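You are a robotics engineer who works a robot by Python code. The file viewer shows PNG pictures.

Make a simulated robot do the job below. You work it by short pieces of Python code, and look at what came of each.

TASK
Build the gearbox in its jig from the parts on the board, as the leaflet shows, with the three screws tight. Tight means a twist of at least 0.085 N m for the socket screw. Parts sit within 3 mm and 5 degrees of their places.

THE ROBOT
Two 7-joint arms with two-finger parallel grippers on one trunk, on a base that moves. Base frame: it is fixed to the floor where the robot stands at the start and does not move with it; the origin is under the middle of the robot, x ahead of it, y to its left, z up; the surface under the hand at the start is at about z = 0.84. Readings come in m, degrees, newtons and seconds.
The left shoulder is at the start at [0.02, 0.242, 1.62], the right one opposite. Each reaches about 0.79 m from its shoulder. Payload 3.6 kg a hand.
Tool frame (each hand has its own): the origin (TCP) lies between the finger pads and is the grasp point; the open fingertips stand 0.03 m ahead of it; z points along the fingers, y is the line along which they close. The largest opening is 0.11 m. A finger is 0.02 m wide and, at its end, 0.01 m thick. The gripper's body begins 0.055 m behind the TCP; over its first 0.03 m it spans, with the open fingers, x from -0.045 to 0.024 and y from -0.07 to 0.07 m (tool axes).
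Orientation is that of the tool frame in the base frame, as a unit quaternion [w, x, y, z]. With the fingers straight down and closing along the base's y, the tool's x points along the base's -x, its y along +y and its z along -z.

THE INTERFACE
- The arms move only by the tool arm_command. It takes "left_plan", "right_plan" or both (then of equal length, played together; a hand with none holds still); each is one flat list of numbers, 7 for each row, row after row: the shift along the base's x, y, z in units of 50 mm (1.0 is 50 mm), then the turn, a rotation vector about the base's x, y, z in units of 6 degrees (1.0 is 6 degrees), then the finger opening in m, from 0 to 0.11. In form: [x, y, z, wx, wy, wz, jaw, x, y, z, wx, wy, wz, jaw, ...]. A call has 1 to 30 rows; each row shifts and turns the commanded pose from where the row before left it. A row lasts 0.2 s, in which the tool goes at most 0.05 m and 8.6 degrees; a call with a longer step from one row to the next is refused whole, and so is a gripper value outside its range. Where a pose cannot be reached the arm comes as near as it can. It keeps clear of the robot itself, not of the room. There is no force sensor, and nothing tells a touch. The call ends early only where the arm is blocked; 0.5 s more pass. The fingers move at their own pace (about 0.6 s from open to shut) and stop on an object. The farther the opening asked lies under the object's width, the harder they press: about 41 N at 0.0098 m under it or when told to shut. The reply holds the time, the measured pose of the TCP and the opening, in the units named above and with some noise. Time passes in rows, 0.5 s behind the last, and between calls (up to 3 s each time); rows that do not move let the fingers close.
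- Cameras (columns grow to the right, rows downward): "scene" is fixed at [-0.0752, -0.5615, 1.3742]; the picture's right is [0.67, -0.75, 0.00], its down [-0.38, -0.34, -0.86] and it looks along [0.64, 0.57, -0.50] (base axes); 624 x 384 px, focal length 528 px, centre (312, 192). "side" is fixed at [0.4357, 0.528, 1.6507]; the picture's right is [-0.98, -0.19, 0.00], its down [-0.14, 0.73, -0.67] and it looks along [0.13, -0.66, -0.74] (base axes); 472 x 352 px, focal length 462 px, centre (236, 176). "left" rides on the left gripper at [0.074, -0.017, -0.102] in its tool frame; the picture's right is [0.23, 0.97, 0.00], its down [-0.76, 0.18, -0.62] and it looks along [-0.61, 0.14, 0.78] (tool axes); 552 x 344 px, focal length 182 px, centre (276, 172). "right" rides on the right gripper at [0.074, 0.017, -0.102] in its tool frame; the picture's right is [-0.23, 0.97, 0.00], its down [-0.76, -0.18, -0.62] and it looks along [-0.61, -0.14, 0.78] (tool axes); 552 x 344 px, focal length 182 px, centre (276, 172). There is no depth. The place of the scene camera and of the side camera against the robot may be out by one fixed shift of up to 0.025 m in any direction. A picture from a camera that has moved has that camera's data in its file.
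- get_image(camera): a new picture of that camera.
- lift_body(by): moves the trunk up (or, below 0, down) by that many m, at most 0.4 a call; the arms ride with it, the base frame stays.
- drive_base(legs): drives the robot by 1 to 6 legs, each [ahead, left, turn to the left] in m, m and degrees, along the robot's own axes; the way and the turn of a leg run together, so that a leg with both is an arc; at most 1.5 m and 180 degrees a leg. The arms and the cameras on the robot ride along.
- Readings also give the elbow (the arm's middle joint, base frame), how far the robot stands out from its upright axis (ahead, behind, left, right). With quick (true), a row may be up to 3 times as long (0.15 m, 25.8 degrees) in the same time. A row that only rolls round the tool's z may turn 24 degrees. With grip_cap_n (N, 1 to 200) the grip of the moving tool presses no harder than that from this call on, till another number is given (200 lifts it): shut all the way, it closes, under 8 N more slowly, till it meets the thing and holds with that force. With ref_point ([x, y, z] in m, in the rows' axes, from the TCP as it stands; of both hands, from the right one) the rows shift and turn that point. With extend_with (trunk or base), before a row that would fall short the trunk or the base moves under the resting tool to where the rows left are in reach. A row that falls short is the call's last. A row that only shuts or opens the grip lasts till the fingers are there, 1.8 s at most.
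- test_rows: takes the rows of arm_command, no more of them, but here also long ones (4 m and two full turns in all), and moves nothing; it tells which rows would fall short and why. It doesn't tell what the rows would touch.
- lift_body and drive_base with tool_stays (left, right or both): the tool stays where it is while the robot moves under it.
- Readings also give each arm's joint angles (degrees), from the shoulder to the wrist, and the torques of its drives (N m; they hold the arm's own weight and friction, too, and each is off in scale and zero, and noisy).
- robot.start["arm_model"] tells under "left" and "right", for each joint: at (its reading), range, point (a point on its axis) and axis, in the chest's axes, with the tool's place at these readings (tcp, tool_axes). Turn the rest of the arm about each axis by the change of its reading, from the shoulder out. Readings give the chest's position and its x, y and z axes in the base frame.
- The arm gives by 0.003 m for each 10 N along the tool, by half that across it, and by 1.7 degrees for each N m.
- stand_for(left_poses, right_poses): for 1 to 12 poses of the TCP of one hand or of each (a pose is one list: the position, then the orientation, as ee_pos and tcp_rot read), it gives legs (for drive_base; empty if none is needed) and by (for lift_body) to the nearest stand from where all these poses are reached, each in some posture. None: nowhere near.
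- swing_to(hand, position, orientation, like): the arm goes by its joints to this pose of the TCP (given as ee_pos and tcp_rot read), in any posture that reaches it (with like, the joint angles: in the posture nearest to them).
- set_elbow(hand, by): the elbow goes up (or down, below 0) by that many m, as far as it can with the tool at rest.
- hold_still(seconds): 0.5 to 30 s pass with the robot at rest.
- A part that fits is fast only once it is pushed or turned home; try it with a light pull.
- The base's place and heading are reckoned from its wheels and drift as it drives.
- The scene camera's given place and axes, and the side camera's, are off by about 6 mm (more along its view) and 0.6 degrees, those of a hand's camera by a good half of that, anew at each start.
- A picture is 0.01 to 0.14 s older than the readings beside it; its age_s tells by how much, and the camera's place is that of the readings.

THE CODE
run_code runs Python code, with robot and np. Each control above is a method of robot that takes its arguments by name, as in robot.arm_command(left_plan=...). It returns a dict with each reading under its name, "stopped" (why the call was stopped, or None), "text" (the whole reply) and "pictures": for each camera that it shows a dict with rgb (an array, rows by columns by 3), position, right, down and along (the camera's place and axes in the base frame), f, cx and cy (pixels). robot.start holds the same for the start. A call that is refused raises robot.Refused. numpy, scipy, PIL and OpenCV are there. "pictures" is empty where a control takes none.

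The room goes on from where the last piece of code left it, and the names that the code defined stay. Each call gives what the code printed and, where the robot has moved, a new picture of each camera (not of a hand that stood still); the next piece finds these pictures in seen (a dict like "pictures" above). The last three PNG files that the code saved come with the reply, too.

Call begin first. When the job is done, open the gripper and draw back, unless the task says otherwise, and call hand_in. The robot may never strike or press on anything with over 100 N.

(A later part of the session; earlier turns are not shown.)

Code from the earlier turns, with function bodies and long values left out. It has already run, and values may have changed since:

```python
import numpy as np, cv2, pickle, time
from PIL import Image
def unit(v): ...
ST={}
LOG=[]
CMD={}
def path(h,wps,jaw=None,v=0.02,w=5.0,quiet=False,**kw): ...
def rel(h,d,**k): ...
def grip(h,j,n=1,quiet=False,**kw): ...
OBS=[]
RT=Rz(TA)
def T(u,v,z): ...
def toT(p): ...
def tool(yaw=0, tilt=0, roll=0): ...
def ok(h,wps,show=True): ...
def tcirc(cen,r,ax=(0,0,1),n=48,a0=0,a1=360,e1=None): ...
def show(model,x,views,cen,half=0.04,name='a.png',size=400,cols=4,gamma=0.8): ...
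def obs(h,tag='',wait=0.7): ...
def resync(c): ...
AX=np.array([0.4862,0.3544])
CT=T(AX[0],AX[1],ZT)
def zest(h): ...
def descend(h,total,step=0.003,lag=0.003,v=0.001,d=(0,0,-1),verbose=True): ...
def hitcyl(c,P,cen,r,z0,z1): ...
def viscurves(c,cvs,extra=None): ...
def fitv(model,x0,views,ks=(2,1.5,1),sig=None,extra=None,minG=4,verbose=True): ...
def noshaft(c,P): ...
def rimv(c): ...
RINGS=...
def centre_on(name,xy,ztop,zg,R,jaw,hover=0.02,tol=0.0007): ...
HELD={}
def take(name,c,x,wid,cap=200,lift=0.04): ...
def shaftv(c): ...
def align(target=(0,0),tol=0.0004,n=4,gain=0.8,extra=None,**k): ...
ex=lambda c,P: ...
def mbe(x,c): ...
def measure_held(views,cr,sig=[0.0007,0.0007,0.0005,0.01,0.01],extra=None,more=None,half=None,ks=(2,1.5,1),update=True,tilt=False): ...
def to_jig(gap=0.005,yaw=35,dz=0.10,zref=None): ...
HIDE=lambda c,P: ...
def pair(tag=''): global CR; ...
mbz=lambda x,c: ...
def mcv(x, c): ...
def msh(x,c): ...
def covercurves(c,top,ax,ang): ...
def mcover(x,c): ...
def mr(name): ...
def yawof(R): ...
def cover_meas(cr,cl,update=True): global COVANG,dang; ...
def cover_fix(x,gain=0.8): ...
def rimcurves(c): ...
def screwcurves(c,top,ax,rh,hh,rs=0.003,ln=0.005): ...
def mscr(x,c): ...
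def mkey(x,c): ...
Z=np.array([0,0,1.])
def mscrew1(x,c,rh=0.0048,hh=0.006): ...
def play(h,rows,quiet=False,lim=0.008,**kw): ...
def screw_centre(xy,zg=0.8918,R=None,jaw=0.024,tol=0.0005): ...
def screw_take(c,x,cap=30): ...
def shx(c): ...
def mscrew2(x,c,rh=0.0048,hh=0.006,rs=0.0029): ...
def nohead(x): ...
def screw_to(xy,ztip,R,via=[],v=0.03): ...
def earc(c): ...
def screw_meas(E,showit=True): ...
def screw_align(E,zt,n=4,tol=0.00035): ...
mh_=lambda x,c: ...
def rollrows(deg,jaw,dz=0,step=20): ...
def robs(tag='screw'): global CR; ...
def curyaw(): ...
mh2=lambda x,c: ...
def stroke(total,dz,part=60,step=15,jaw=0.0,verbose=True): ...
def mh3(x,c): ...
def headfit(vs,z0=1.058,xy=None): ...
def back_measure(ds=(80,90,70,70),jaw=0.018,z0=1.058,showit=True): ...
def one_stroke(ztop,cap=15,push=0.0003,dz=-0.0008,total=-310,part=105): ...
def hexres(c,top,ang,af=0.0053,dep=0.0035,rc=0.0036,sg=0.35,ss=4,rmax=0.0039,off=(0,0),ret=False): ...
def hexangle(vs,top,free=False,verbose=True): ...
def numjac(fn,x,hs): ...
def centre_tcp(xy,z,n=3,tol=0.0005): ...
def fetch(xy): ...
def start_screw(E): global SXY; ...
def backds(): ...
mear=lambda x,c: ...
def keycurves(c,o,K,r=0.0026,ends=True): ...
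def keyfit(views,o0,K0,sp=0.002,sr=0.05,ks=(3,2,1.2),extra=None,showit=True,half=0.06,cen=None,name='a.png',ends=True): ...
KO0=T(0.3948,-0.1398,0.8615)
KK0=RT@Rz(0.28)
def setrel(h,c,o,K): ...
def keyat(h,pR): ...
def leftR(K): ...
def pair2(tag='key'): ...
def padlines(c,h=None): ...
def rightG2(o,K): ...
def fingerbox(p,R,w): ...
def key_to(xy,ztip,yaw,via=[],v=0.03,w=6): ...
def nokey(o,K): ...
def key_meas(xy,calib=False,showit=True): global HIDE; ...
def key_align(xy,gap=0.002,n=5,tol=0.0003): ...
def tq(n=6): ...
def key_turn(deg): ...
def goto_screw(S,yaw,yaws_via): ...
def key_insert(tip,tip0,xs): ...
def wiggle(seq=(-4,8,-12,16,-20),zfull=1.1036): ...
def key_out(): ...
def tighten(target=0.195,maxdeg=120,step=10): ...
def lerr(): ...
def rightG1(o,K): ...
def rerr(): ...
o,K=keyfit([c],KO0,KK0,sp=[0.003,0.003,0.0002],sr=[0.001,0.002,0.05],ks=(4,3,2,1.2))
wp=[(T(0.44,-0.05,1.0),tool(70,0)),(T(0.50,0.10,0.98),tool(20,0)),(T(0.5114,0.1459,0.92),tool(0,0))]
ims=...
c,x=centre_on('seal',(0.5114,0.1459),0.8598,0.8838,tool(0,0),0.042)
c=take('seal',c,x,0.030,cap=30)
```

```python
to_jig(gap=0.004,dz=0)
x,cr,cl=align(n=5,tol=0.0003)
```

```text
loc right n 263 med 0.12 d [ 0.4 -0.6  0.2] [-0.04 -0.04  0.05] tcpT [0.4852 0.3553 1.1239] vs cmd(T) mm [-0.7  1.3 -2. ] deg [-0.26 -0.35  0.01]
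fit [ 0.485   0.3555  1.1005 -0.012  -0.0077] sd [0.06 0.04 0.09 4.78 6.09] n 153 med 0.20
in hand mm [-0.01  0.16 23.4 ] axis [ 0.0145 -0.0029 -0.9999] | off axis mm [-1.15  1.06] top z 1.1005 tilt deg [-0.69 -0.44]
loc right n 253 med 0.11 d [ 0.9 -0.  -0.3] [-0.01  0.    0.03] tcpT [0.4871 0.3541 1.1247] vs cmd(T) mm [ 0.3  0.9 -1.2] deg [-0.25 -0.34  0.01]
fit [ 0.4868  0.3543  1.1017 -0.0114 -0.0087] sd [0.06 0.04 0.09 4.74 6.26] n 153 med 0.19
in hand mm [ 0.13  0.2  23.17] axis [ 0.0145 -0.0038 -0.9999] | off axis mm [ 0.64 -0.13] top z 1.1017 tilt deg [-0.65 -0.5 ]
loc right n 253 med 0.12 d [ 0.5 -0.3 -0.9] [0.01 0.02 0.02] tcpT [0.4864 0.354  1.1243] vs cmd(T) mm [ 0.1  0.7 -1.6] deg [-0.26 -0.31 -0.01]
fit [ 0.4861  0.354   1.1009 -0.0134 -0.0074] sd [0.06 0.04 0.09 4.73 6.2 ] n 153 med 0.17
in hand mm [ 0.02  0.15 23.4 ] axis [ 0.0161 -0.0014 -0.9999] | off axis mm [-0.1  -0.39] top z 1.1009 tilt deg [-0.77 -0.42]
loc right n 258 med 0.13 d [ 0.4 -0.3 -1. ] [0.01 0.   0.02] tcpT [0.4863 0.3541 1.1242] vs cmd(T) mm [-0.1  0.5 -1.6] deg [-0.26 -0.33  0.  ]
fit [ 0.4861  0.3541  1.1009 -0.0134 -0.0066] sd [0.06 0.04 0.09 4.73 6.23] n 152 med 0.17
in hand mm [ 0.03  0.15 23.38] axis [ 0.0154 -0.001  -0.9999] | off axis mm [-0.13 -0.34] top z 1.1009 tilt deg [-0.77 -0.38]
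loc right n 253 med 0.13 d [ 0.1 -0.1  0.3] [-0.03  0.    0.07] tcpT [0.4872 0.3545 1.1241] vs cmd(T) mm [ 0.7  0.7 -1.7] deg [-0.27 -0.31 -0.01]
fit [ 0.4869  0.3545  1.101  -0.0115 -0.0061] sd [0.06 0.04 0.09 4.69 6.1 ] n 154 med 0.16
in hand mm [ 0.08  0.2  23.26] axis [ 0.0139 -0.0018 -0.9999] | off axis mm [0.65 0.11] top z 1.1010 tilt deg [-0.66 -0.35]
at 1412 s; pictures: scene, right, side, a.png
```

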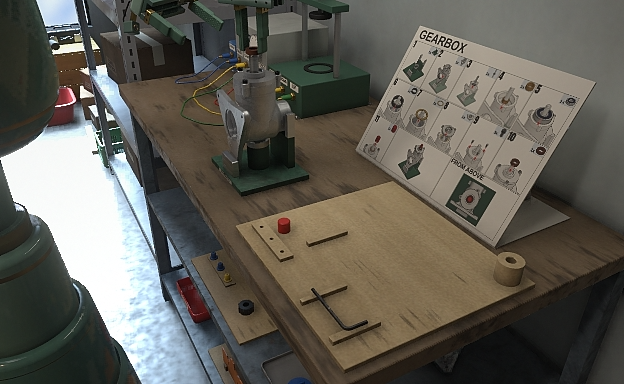

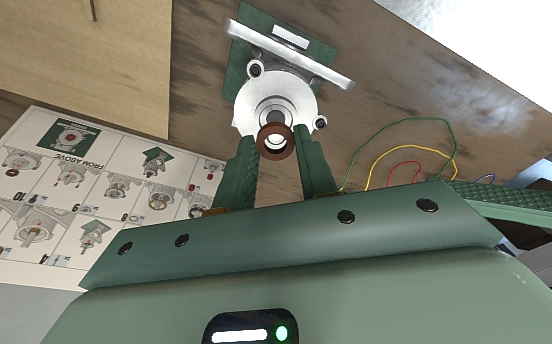

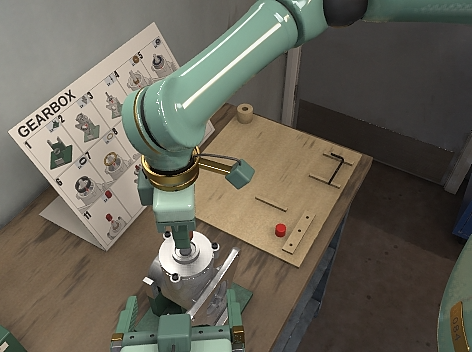

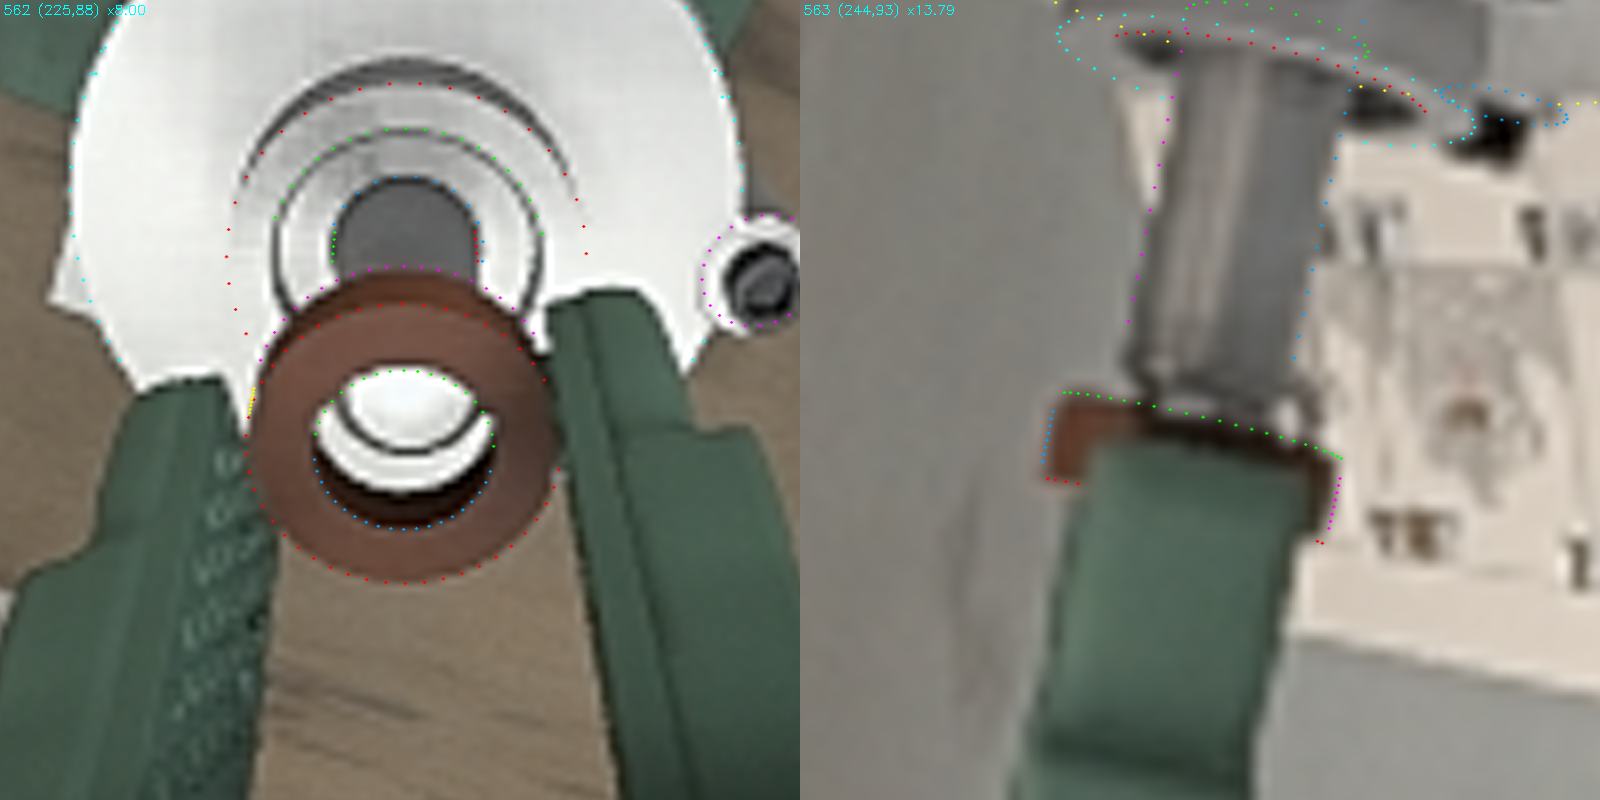

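```python
CMD['right']=(cr['tcp'][0].copy(),CMD['right'][1])
rel('right',T(-0.0003,0,0),v=0.001,quiet=True)
hit=descend('right',0.015,step=0.003,lag=0.003,v=0.001)
cr,cl=pair('seal'); x=measure_held([cr,cl],cr,extra=noshaft,more=lambda c:rimv(c)+shaftv(c),update=False)
```

```text
z 1.1215 err [-0.2  0.2  0.2] [15.75, 0.09, 7.06, 0.88, -0.07, 0.03, -0.05] 0.0288
z 1.1190 err [-0.3 -0.8  0.7] [15.55, -0.13, 6.84, 0.45, -0.11, -0.11, -0.02] 0.0288
z 1.1148 err [-0.5 -0.  -0.5] [16.3, -0.44, 6.86, 1.02, -0.12, -0.11, 0.03] 0.0288
z 1.1121 err [-0.1  0.6 -0.2] [15.85, 1.08, 6.9, 1.43, -0.22, -0.07, 0.04] 0.0288
z 1.1099 err [-0.2  0.7  0.6] [15.7, 0.3, 6.34, 0.53, -0.18, -0.21, -0.07] 0.0288
loc right n 262 med 0.13 d [ 0.1 -1.1 -0.5] [-0.05  0.03  0.04] tcpT [0.4867 0.354  1.1094] vs cmd(T) mm [ 0.  -0.4  0.1] deg [-0.24 -0.28  0.01]
fit [ 0.4865  0.354   1.0859 -0.0114 -0.0081] sd [0.06 0.04 0.08 5.16 5.51] n 136 med 0.21
in hand mm [-0.14  0.11 23.67] axis [ 0.0151 -0.0027 -0.9999] | off axis mm [ 0.35 -0.38] top z 1.0859 tilt deg [-0.65 -0.46]
at 1417 s; pictures: scene, right, side, a.png
```

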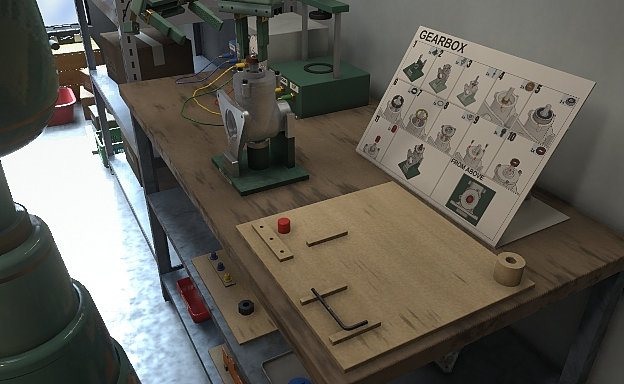

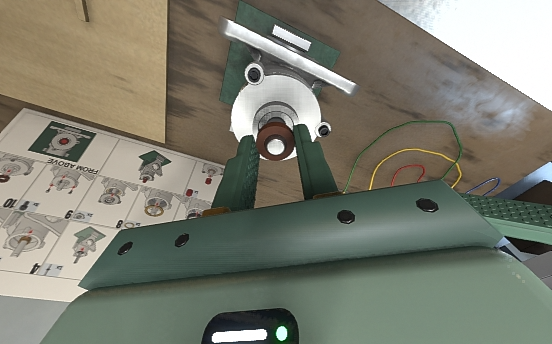

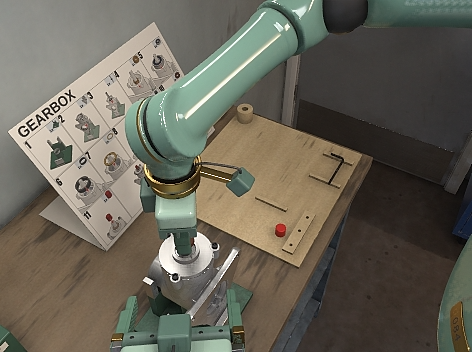

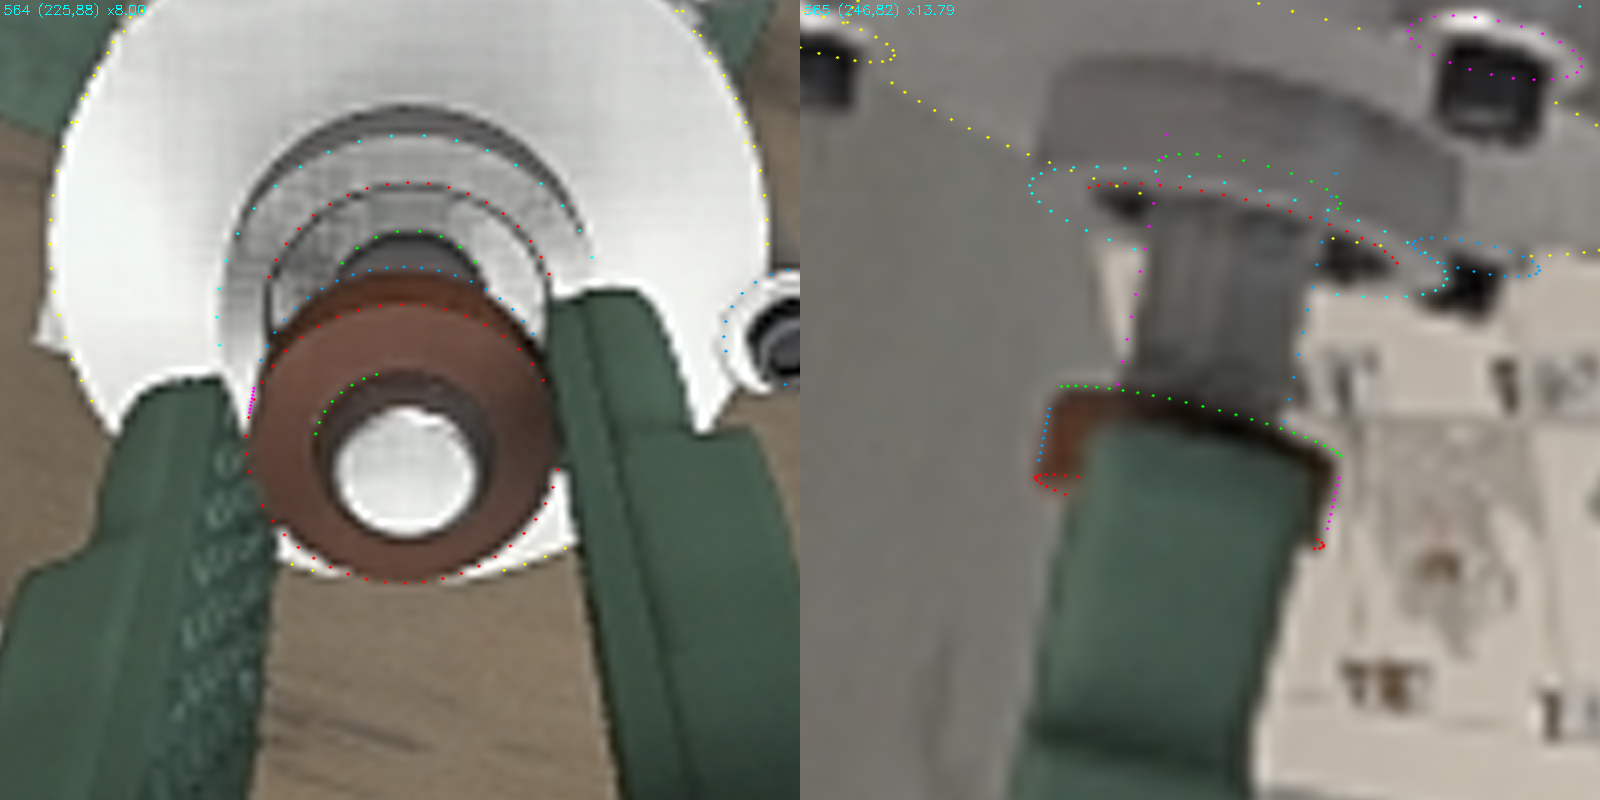

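```python
CMD['right']=(cr['tcp'][0].copy(),CMD['right'][1])
hit=descend('right',0.021,step=0.003,lag=0.003,v=0.001)
cr,cl=pair('seal'); x=measure_held([cr,cl],cr,extra=noshaft,more=lambda c:rimv(c)+shaftv(c),update=False)
```

```text
z 1.1067 err [-0.   1.5  0.2] [15.86, -0.06, 6.82, 1.39, -0.17, 0.07, -0.05] 0.0288
z 1.1038 err [-0.4 -0.1  0.3] [15.63, 0.89, 7.0, 1.19, -0.04, -0.08, -0.07] 0.0288
z 1.1000 err [ 0.4  1.6 -0.5] [15.72, 0.74, 6.61, 1.51, -0.1, 0.04, 0.03] 0.0288
z 1.0974 err [ 0.3  1.4 -0.1] [15.78, 0.54, 6.59, 1.23, -0.19, 0.02, -0.01] 0.0288
z 1.0943 err [ 0.2  1.6 -0.2] [15.66, 0.13, 6.61, 1.09, -0.19, -0.08, 0.03] 0.0288
z 1.0916 err [0.2 0.7 0.1] [15.64, 0.77, 6.67, 1.68, -0.18, 0.01, 0.04] 0.0288
z 1.0886 err [-0.7  1.   0.1] [15.55, -0.5, 6.94, 1.26, -0.15, 0.05, -0.04] 0.0288
loc right n 267 med 0.11 d [ 0.5 -0.6 -0. ] [ 0.02 -0.01 -0.01] tcpT [0.4864 0.3548 1.0887] vs cmd(T) mm [-0.1  0.9  0.2] deg [-0.27 -0.33  0.01]
fit [0.486  0.3547 1.0653 0.0054 0.0032] sd [0.06 0.05 0.12 6.21 6.63] n 101 med 0.14
in hand mm [ 0.05  0.15 23.67] axis [-0.0057 -0.0039 -1.    ] | off axis mm [-0.15  0.33] top z 1.0652 tilt deg [0.31 0.18]
at 1423 s; pictures: scene, right, side, a.png
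```

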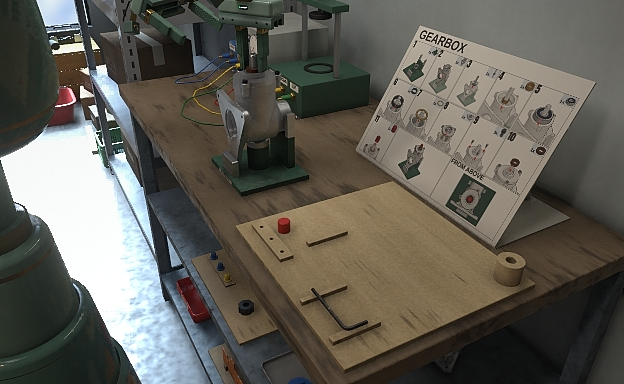

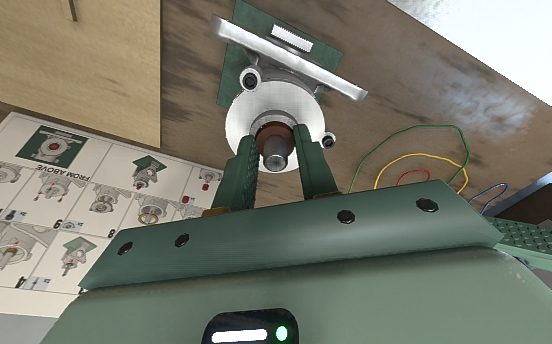

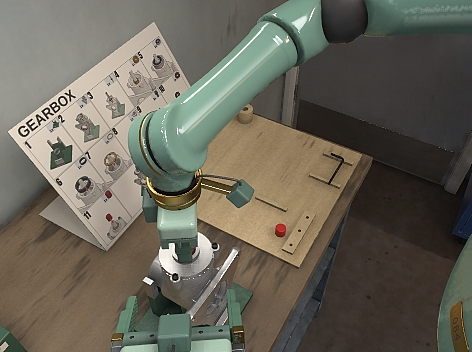

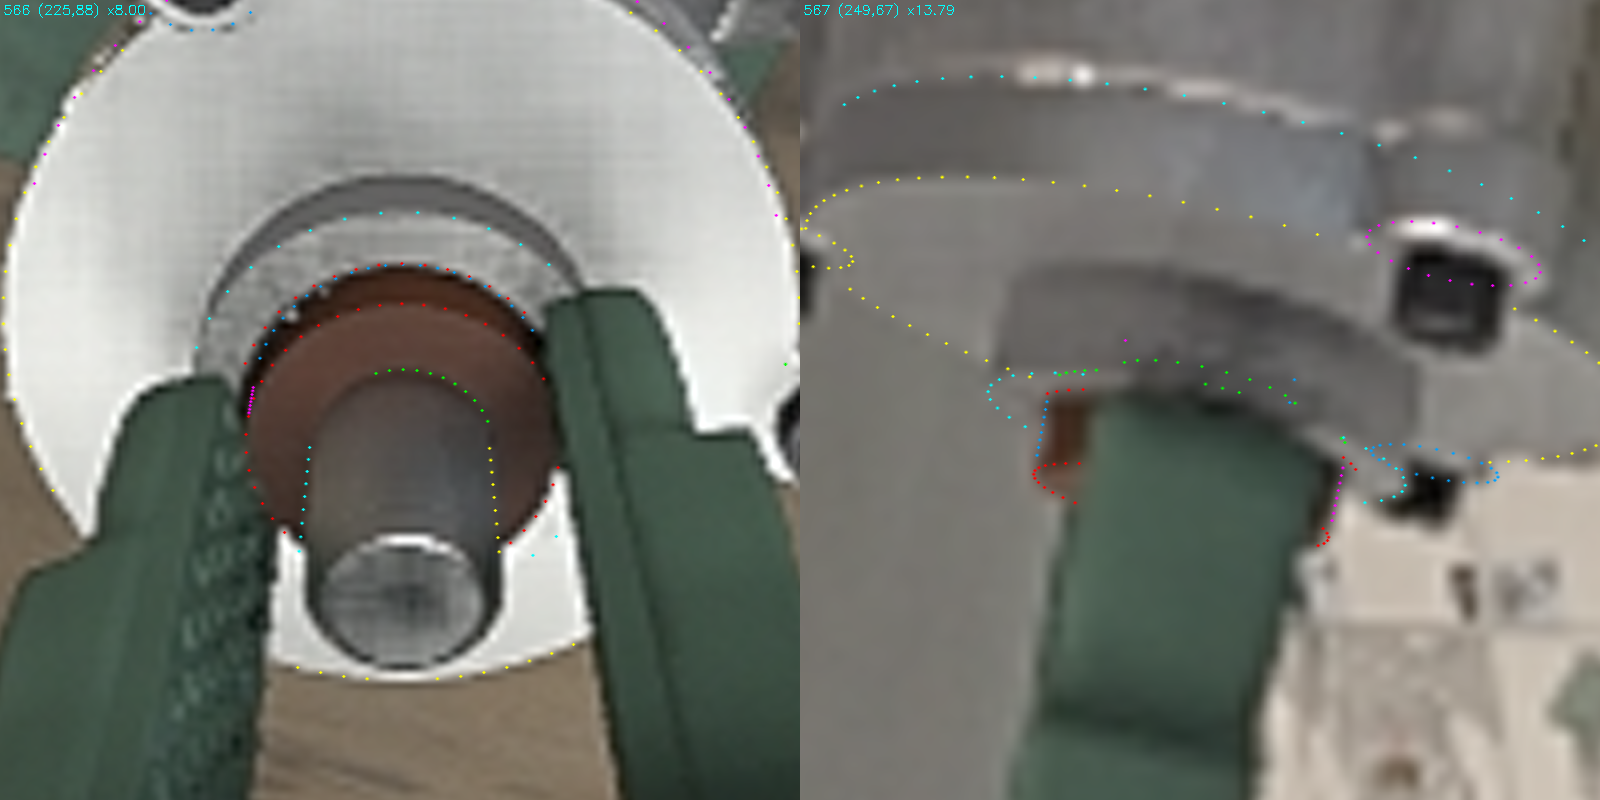

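```python
CMD['right']=(cr['tcp'][0].copy(),CMD['right'][1])
grip('right',0.038,3,quiet=True); HELD.clear(); rel('right',[0,0,0.014],v=0.004,quiet=True)
def sealmeas(z0):
    global HIDE
    H0=HIDE; HIDE=lambda c,P:~hitcyl(c,P,CT,0.0153,1.05,z0+0.001)
    cr,cl=pair('seal'); HIDE=H0
    ms=lambda x,c:[tcirc(T(*x[:3]),0.0148,unit(T(x[3],x[4],1)),n=60)]
    x=fitv(ms,[AX[0],AX[1],z0,0,0],[cr,cl],sig=[0.0003,0.0003,0.003,0.02,0.02],extra=noshaft,ks=(2.5,1.5,1))
    show(lambda x,c:viscurves(c,ms(x,c),noshaft),x,[cr,cl],T(*x[:3]),0.032,size=800); return x,cr,cl
x,cr,cl=sealmeas(1.063)
```

```text
loc right n 275 med 0.11 d [ 1.2 -0.1 -0.3] [ 0.   -0.04  0.06] tcpT [0.487  0.3534 1.1023] vs cmd(T) mm [ 0.8 -1.3 -0.6] deg [-0.02  0.13  0.01]
fit [ 0.486   0.3545  1.0626  0.0078 -0.0108] sd [0.07 0.06 0.07 5.8  6.07] n 85 med 0.14
at 1426 s; pictures: scene, right, side, a.png
```

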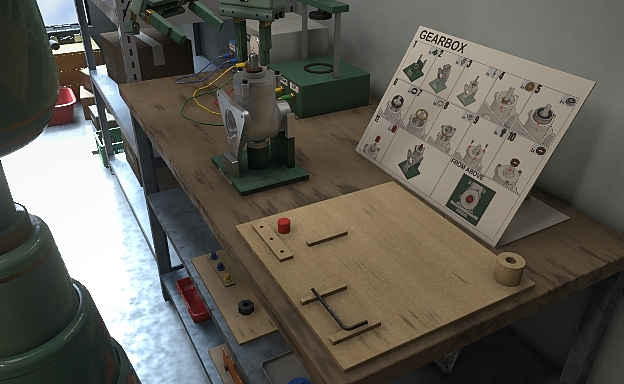

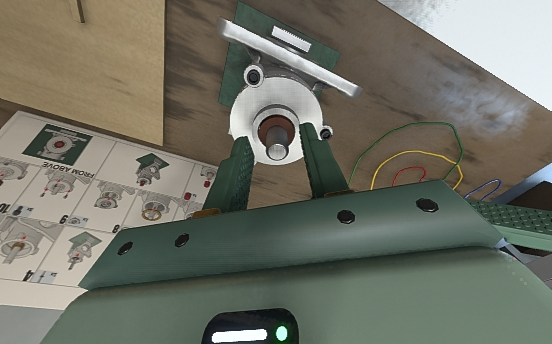

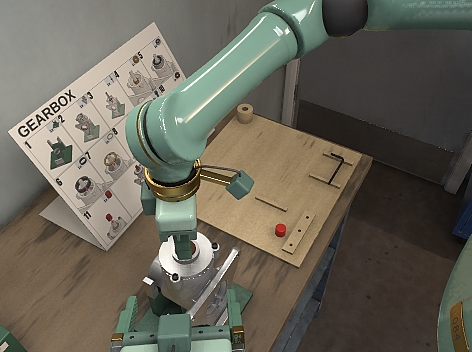

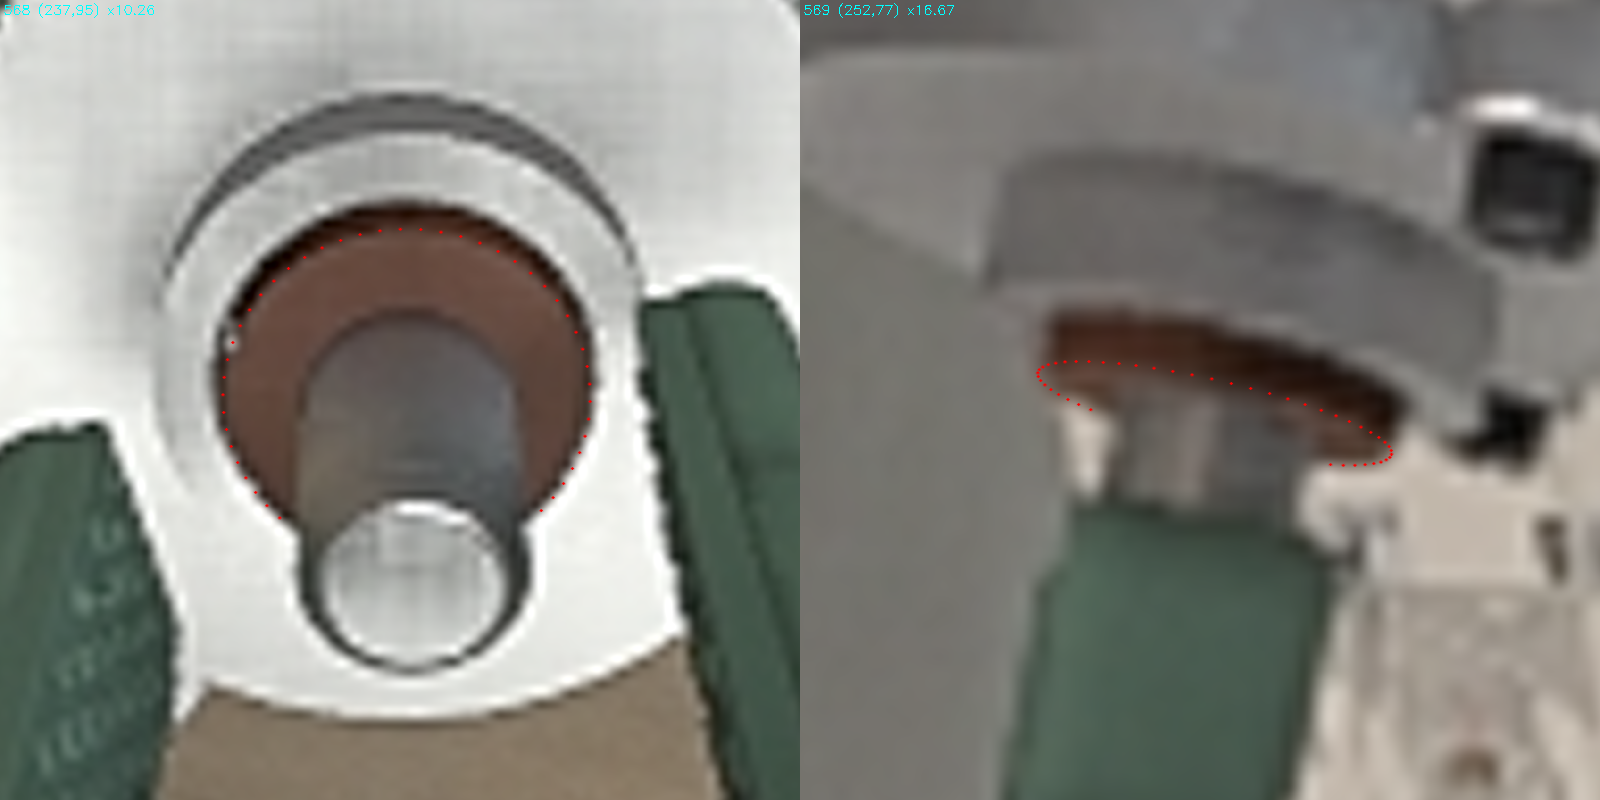

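```python
e=np.r_[AX,0]-np.r_[toT(cr['tcp'][0])[:2],0]; CMD['right']=(cr['tcp'][0].copy(),CMD['right'][1])
rel('right',RT@e*0.8,v=0.001,quiet=True); grip('right',0.0205,2,quiet=True,grip_cap_n=200); print(ST['right_grip_width'])
rel('right',[0,0,-0.008],v=0.003,quiet=True)
z0=CMD['right'][0][2]
for k in range(6):
    rel('right',[0,0,-0.002],v=0.001,quiet=True); print('cmd %.4f'%CMD['right'][0][2],'z %.4f'%zest('right')[2],ST['right_joint torques'])
    if zest('right')[2]-CMD['right'][0][2]>0.0065: break
c=robs('seal'); print(toT(c['tcp'][0]))
rel('right',[0,0,0.02],v=0.004,quiet=True); grip('right',0.038,2,quiet=True)
x,cr,cl=sealmeas(1.0625)
ims=[Image.fromarray(OBS[3]['rgb'][0:120,160:300]).resize((840,720),Image.BICUBIC).rotate(180),Image.fromarray(OBS[3]['rgb'][30:150,0:140]).resize((840,720),Image.BICUBIC).rotate(180)]
Image.fromarray(np.hstack([np.array(i) for i in ims])).save('b.png')
```

```text
0.0208
cmd 1.0924 z 1.0921 [16.2, 0.61, 7.02, 1.64, -0.08, 0.04, -0.07]
cmd 1.0904 z 1.0907 [14.55, 0.26, 6.06, 1.86, 0.14, 0.12, 0.01]
cmd 1.0884 z 1.0907 [12.29, -0.5, 5.12, 1.36, 0.24, 0.2, -0.08]
cmd 1.0864 z 1.0906 [10.59, 0.15, 4.07, 0.46, -0.16, 0.13, -0.06]
cmd 1.0844 z 1.0906 [8.52, -0.99, 2.69, 0.97, 0.15, 0.41, -0.05]
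STOPPED/short None
time: 1432.2
left_ee_pos: [0.5415, 0.2994, 1.1283]
left_tcp_rot: [0.41, 0.521, 0.68, -0.313]
left_grip_width: 0.1096
left_joint angles: [39.2, 33.9, -58.1, 97.3, 97.3, -44.5, -30.6]
left_joint torques: [13.49, 0.03, 5.83, 4.23, 0.62, 0.68, -0.12]
left_elbow: [0.297, 0.6691, 1.2232]
right_ee_pos: [0.5779, 0.1702, 1.0906]
right_tcp_rot: [0.001, -0.131, 0.991, 0.0]
right_grip_width: 0.0207
right_joint angles: [74.8, 21.7, -92.7, 77.8, 104.9, -93.8, 71.0]
right_joint torques: [7.09, -0.92, 1.69, 0.3, 0.2, 0.57, -0.02]
right_elbow: [0.4059, -0.054, 1.3434]
right joints allow a turn about the tool's z of: [100.0, -240.0]
trunk travel left (down, up): [-0.546, 0.218]
robot x, y, heading: [0.0928, 0.2753, 0.3]
stands out: [0.542, 0.312, 0.472, 0.396]
chest position: [0.0955, 0.2745, 1.4304]
chest axes: [[0.9999, 0.0024, -0.0155], [-0.0024, 1.0, 0.0], [0.0155, 0.0, 0.9999]]
right t 1432.2 p [0.5779 0.1702 1.0906] err mm [0.1 2.7 8.2] deg [-0.15 -0.31 -0.04] w 0.0207 q [74.8, 21.7, -92.7, 77.8, 104.9, -93.8, 71.0]
Traceback (most recent call last):
  File "code164", line 6, in <module>
    rel('right',[0,0,-0.002],v=0.001,quiet=True); print('cmd %.4f'%CMD['right'][0][2],'z %.4f'%zest('right')[2],ST['right_joint torques'])
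    ~~~^^^^^^^^^^^^^^^^^^^^^^^^^^^^^^^^^^^^^^^^^
  File "code97", line 13, in play
    print('STOPPED/short',r['stopped']); print(r['text']); status(h); sync(h); raise RuntimeError('stopped: '+str(r['stopped']))
                                                                               ^^^^^^^^^^^^^^^^^^^^^^^^^^^^^^^^^^^^^^^^^^^^^^^^^
RuntimeError: stopped: None
at 1432 s; pictures: scene, right, side
```

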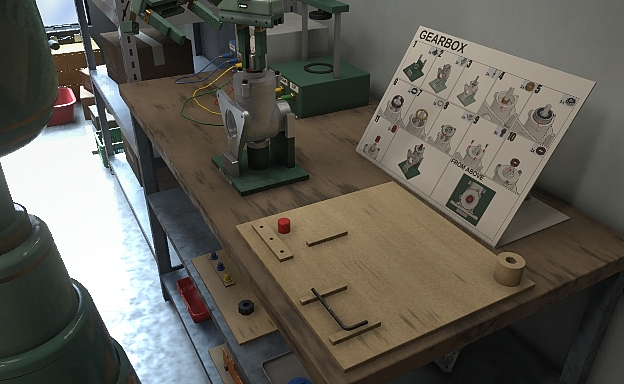

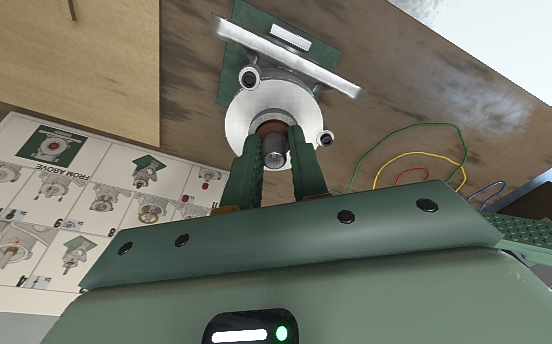

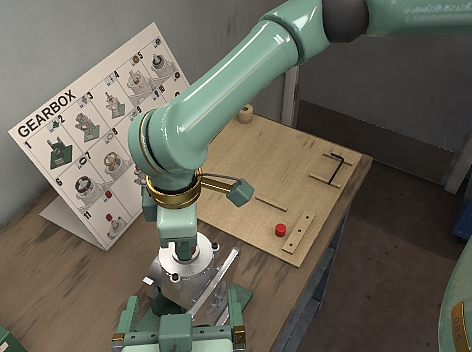

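```python
CMD['right']=LOG[-1][1]
rel('right',[0,0,0.024],v=0.004,quiet=True); grip('right',0.038,2)
x,cr,cl=sealmeas(1.0625)
ims=[Image.fromarray(OBS[3]['rgb'][0:120,160:300]).resize((840,720),Image.BICUBIC).rotate(180),Image.fromarray(OBS[3]['rgb'][30:150,0:140]).resize((840,720),Image.BICUBIC).rotate(180)]
Image.fromarray(np.hstack([np.array(i) for i in ims])).save('b.png')
```

```text
right t 1434.6 p [0.5789 0.1678 1.1061] err mm [ 1.1  0.3 -0.3] deg [-0.06 -0.07 -0.04] w 0.0379 q [76.5, 22.5, -92.4, 79.5, 107.2, -95.5, 72.3]
loc right n 264 med 0.11 d [-0.5 -0.2  0.5] [0.03 0.05 0.03] tcpT [0.4865 0.3549 1.1064] vs cmd(T) mm [ 0.2  0.8 -0. ] deg [-0.   -0.04 -0.03]
fit [ 0.4861  0.3545  1.0628  0.008  -0.0065] sd [0.07 0.06 0.07 5.53 5.72] n 85 med 0.11
at 1435 s; pictures: scene, right, side, a.png, b.png
```

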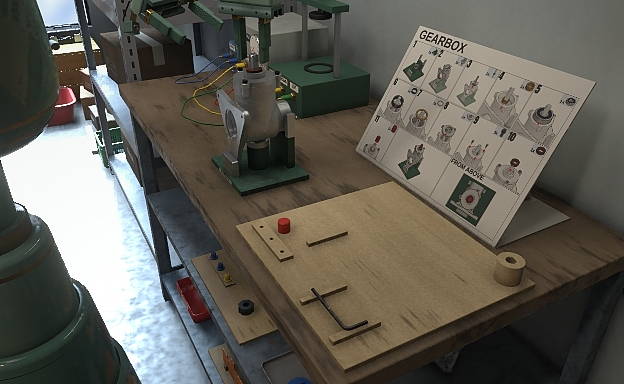

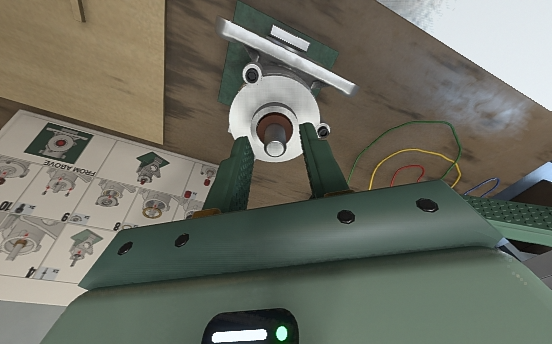

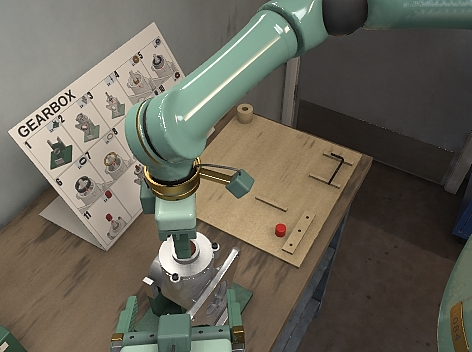

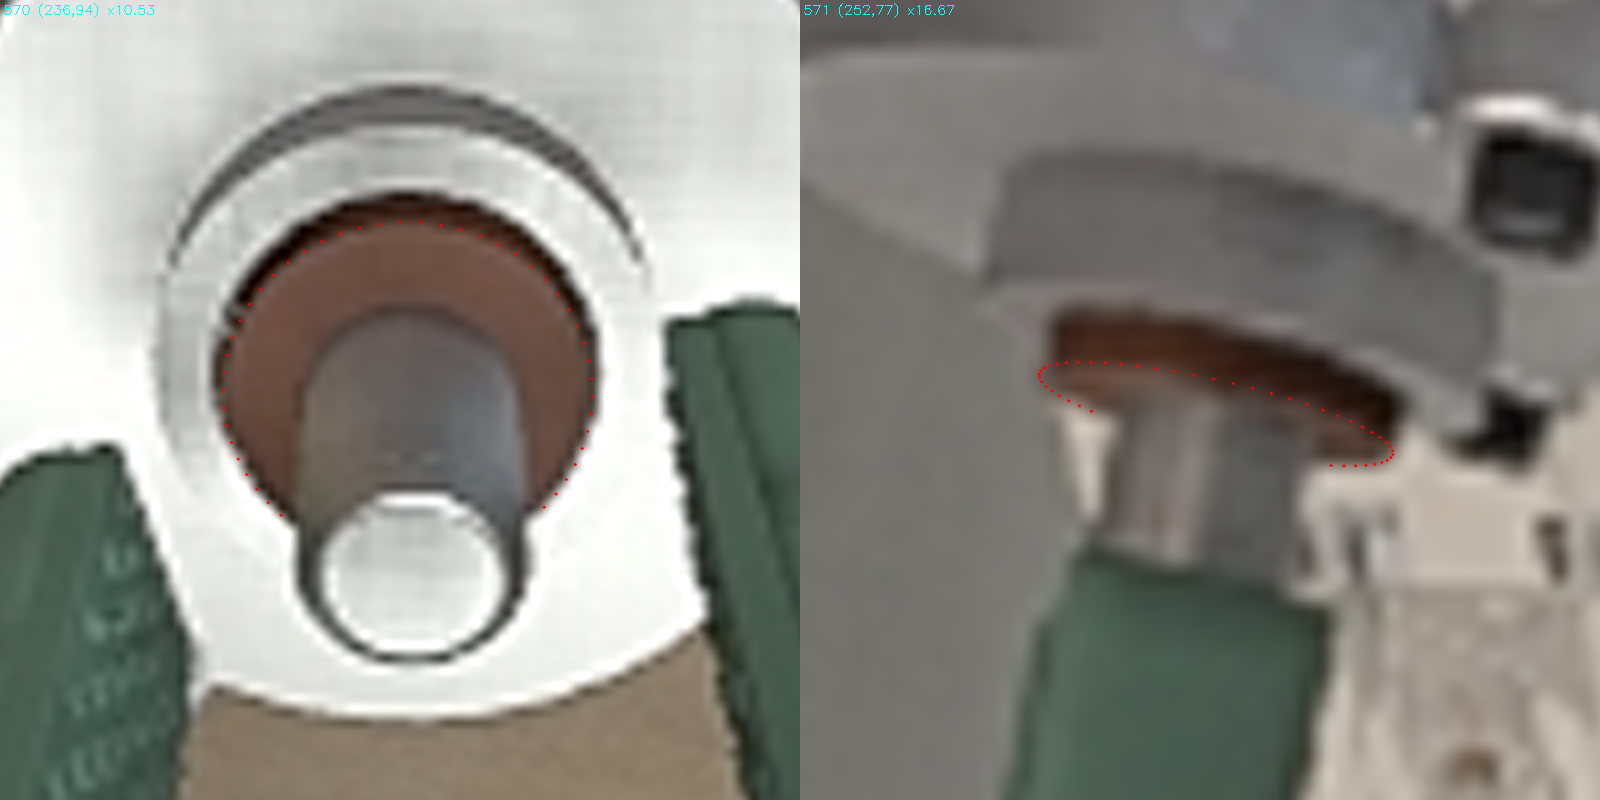

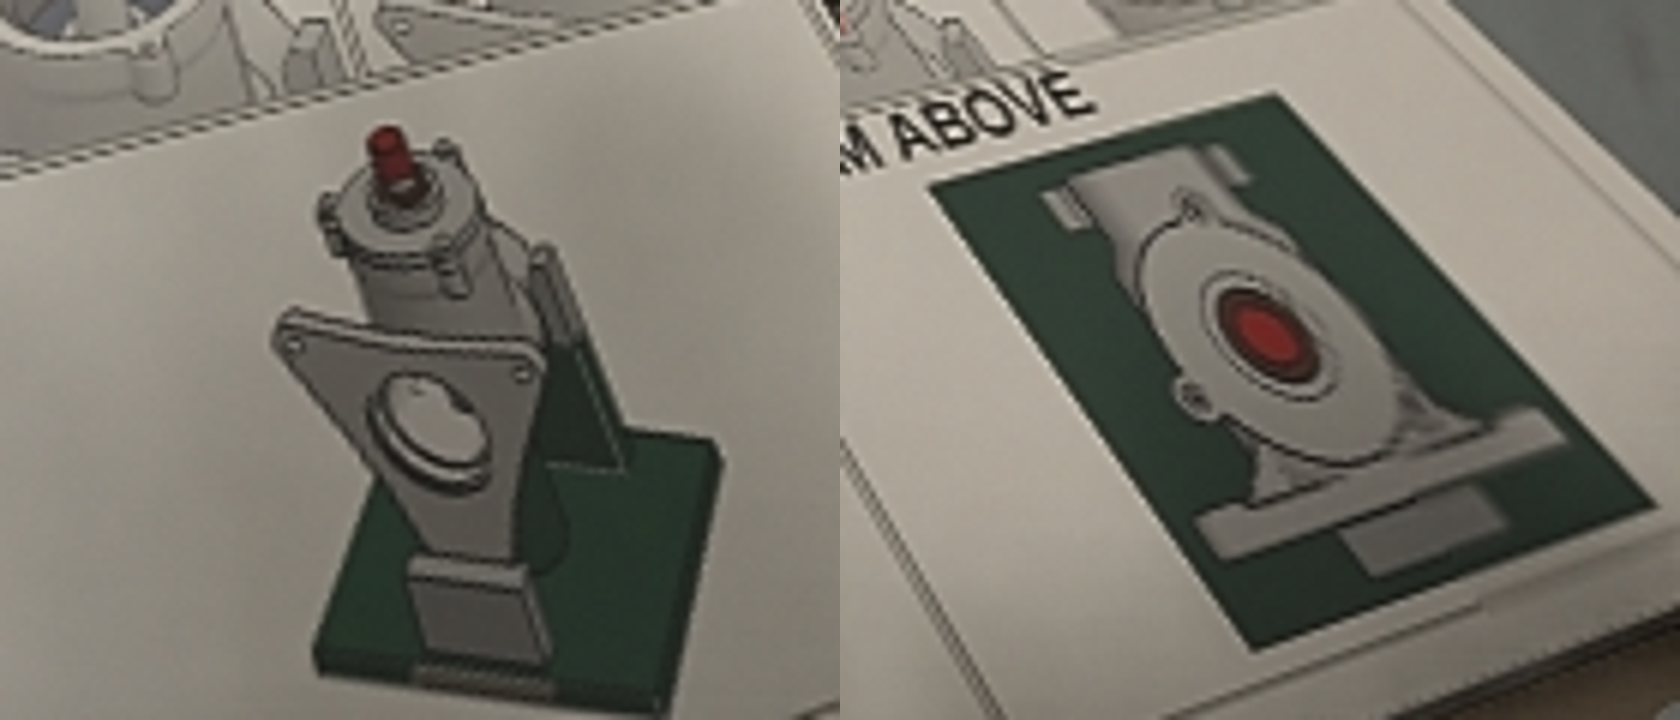

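```python
resync(cr)
wp=[(T(AX[0],AX[1],1.15),None),(T(0.47,0.22,1.15),tool(20,0)),(T(0.45,0.12,1.05),tool(0,0)),(T(0.4315,0.1202,0.93),tool(0,0))]
assert ok('right',wp+[(T(0.4315,0.1202,0.885),tool(0,0))]); path('right',wp[:1],v=0.015,quiet=True); path('right',wp[1:],v=0.03,w=6)
c=obs('right','cap'); resync(c); show(None,None,[c],T(0.4315,0.1202,0.862),0.025,size=700,gamma=0.7,name='b.png')
c,x=centre_on('cap',(0.4315,0.1202),0.8705,0.8875,tool(0,0),0.034)
c=take('cap',c,x,0.022,cap=30); resync(c)
```

```text
right t 1439.9 p [ 0.4455 -0.0337  0.9303] err mm [-1.1  0.2  0.3] deg [ 0.04  0.23 -0.02] w 0.0379 q [53.6, 52.5, -98.1, 92.7, 78.8, -64.7, 88.9]
loc right n 196 med 0.24 d [0.6 0.2 0.9] [-0.03 -0.01  0.05] tcpT [0.432  0.12   0.9319] vs cmd(T) mm [ 0.5 -0.2  1.9] deg [-0.01 -0.04 -0.17]
loc right n 172 med 0.23 d [ 0.8 -0.8  0.4] [-0.03 -0.03  0.02] tcpT [0.4308 0.1201 0.9069] vs cmd(T) mm [-0.7 -0.1 -0.6] deg [-0.02  0.09 -0.17]
fit [ 0.4315  0.1203  0.8703 -0.0007  0.0012] sd [0.09 0.05 0.17 1.86 1.87] n 86 med 0.11
loc right n 138 med 0.24 d [1.  0.1 0.8] [ 0.01 -0.07  0.01] tcpT [0.4322 0.1215 0.8878] vs cmd(T) mm [0.7 1.2 0.3] deg [-0.01  0.06  0.33]
fit [ 0.4315  0.1202  0.8702 -0.0003 -0.    ] sd [0.09 0.04 0.17 1.85 1.84] n 86 med 0.16
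to go mm [-0.6 -1.2 -0.3]
loc right n 139 med 0.25 d [ 0.5 -0.1  0.5] [-0.02 -0.02  0.01] tcpT [0.4309 0.1201 0.8872] vs cmd(T) mm [-0.   0.8 -0.1] deg [-0.03  0.09  0.32]
fit [ 0.4316  0.1202  0.8702  0.     -0.0002] sd [0.09 0.04 0.17 1.85 1.85] n 87 med 0.14
to go mm [0.7 0.1 0.3]
right t 1447.5 p [ 0.4468 -0.0335  0.886 ] err mm [ 0.9  1.  -1.3] deg [0.02 0.11 0.32] w 0.0211 q [49.6, 47.1, -99.1, 82.5, 76.7, -57.9, 83.8]
right t 1449.3 p [ 0.4451 -0.0332  0.9266] err mm [-0.8  1.3 -0.7] deg [0.04 0.23 0.32] w 0.0211 q [53.0, 51.7, -98.4, 91.2, 78.5, -63.6, 87.7]
loc right n 188 med 0.23 d [ 0.8 -0.6  0.2] [-0.05 -0.04  0.03] tcpT [0.4317 0.12   0.9269] vs cmd(T) mm [ 0.7  0.7 -0.4] deg [-0.03  0.15  0.32]
fit [ 0.4326  0.1199  0.9093  0.0087 -0.0049] sd [0.16 0.08 0.27 4.81 5.57] n 66 med 0.11
in hand mm [-1.02 -0.13 17.61] axis [-0.0059 -0.0055 -1.    ] | off axis mm [ -53.55 -234.51] top z 0.9093 tilt deg [ 0.5  -0.28]
at 1450 s; pictures: scene, right, side, b.png, a.png
```

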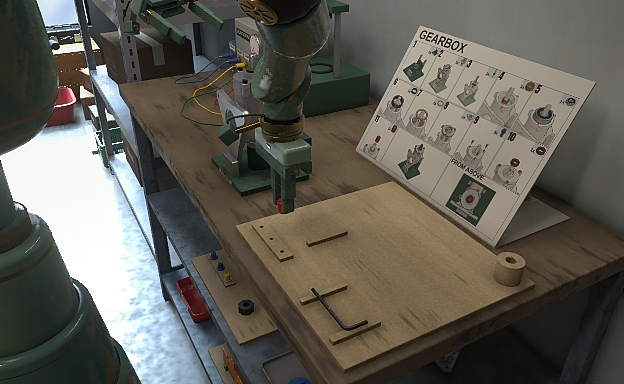

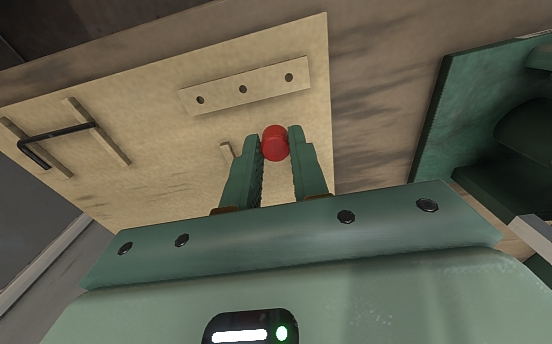

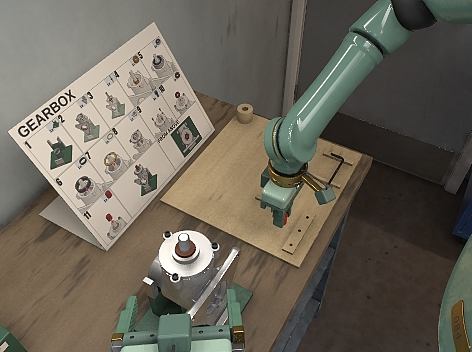

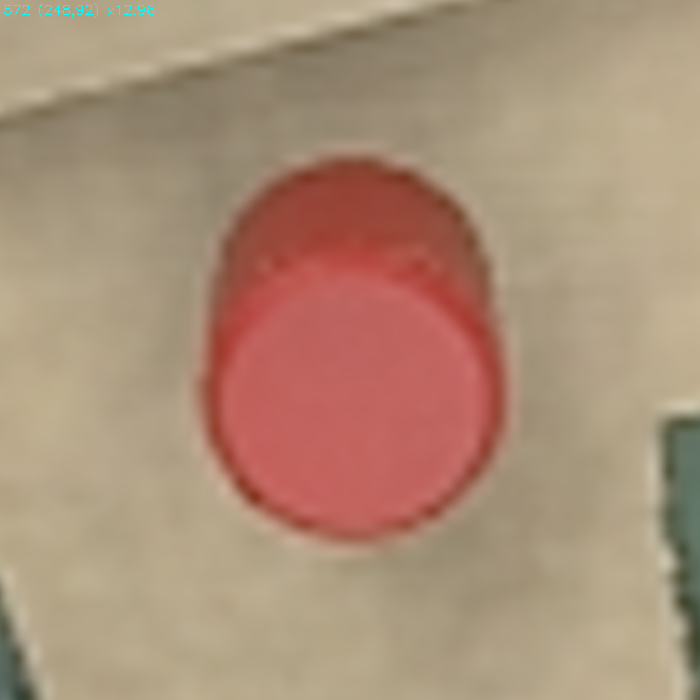

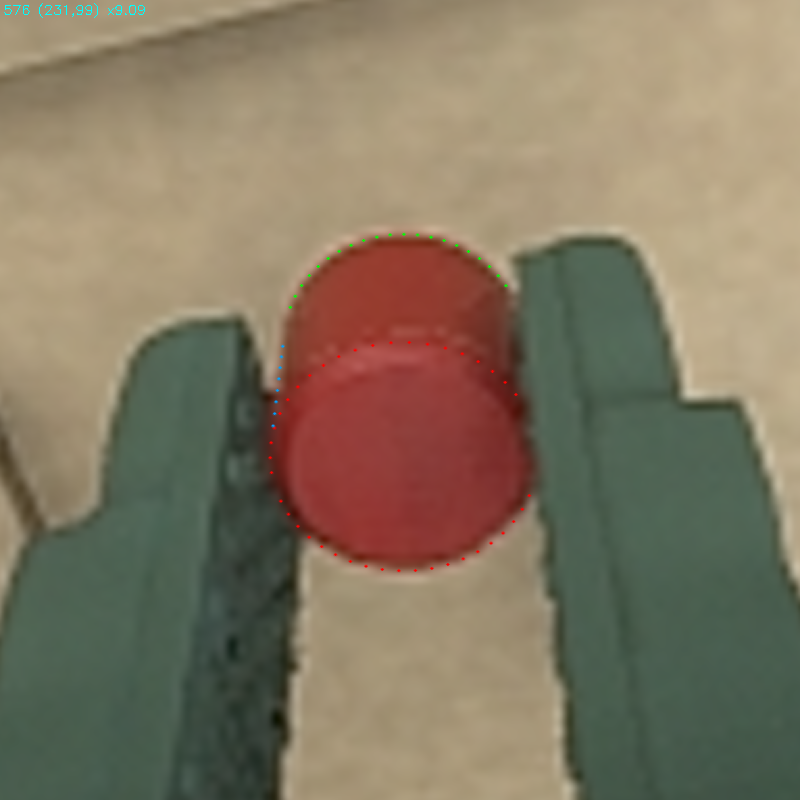

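```python
to_jig(gap=0.004,dz=0)
x,cr,cl=align(target=(0.0002,0),n=5,tol=0.00035)
```

```text
loc right n 250 med 0.11 d [-0.7 -1.  -0. ] [-0.05  0.03  0.02] tcpT [0.4842 0.3546 1.1304] vs cmd(T) mm [-1.1  0.6  0.3] deg [ 0.02 -0.27 -0.09]
fit [ 0.484   0.3545  1.1147 -0.0001 -0.0099] sd [0.07 0.06 0.08 4.71 4.92] n 98 med 0.16
in hand mm [-0.    0.11 15.66] axis [ 0.0033 -0.011  -0.9999] | off axis mm [-2.23  0.1 ] top z 1.1147 tilt deg [-0.   -0.57]
loc right n 247 med 0.11 d [-0.  -0.1  0.2] [-0.06  0.05 -0.01] tcpT [0.487  0.3542 1.1298] vs cmd(T) mm [-0.3  0.4 -0.3] deg [ 0.04 -0.29 -0.08]
fit [ 0.4866  0.3542  1.1143 -0.0058 -0.0078] sd [0.08 0.06 0.08 5.   5.05] n 98 med 0.15
in hand mm [ 0.15  0.22 15.44] axis [ 0.0063 -0.0059 -1.    ] | off axis mm [ 0.43 -0.17] top z 1.1143 tilt deg [-0.33 -0.44]
at 1458 s; pictures: scene, right, side, a.png
```

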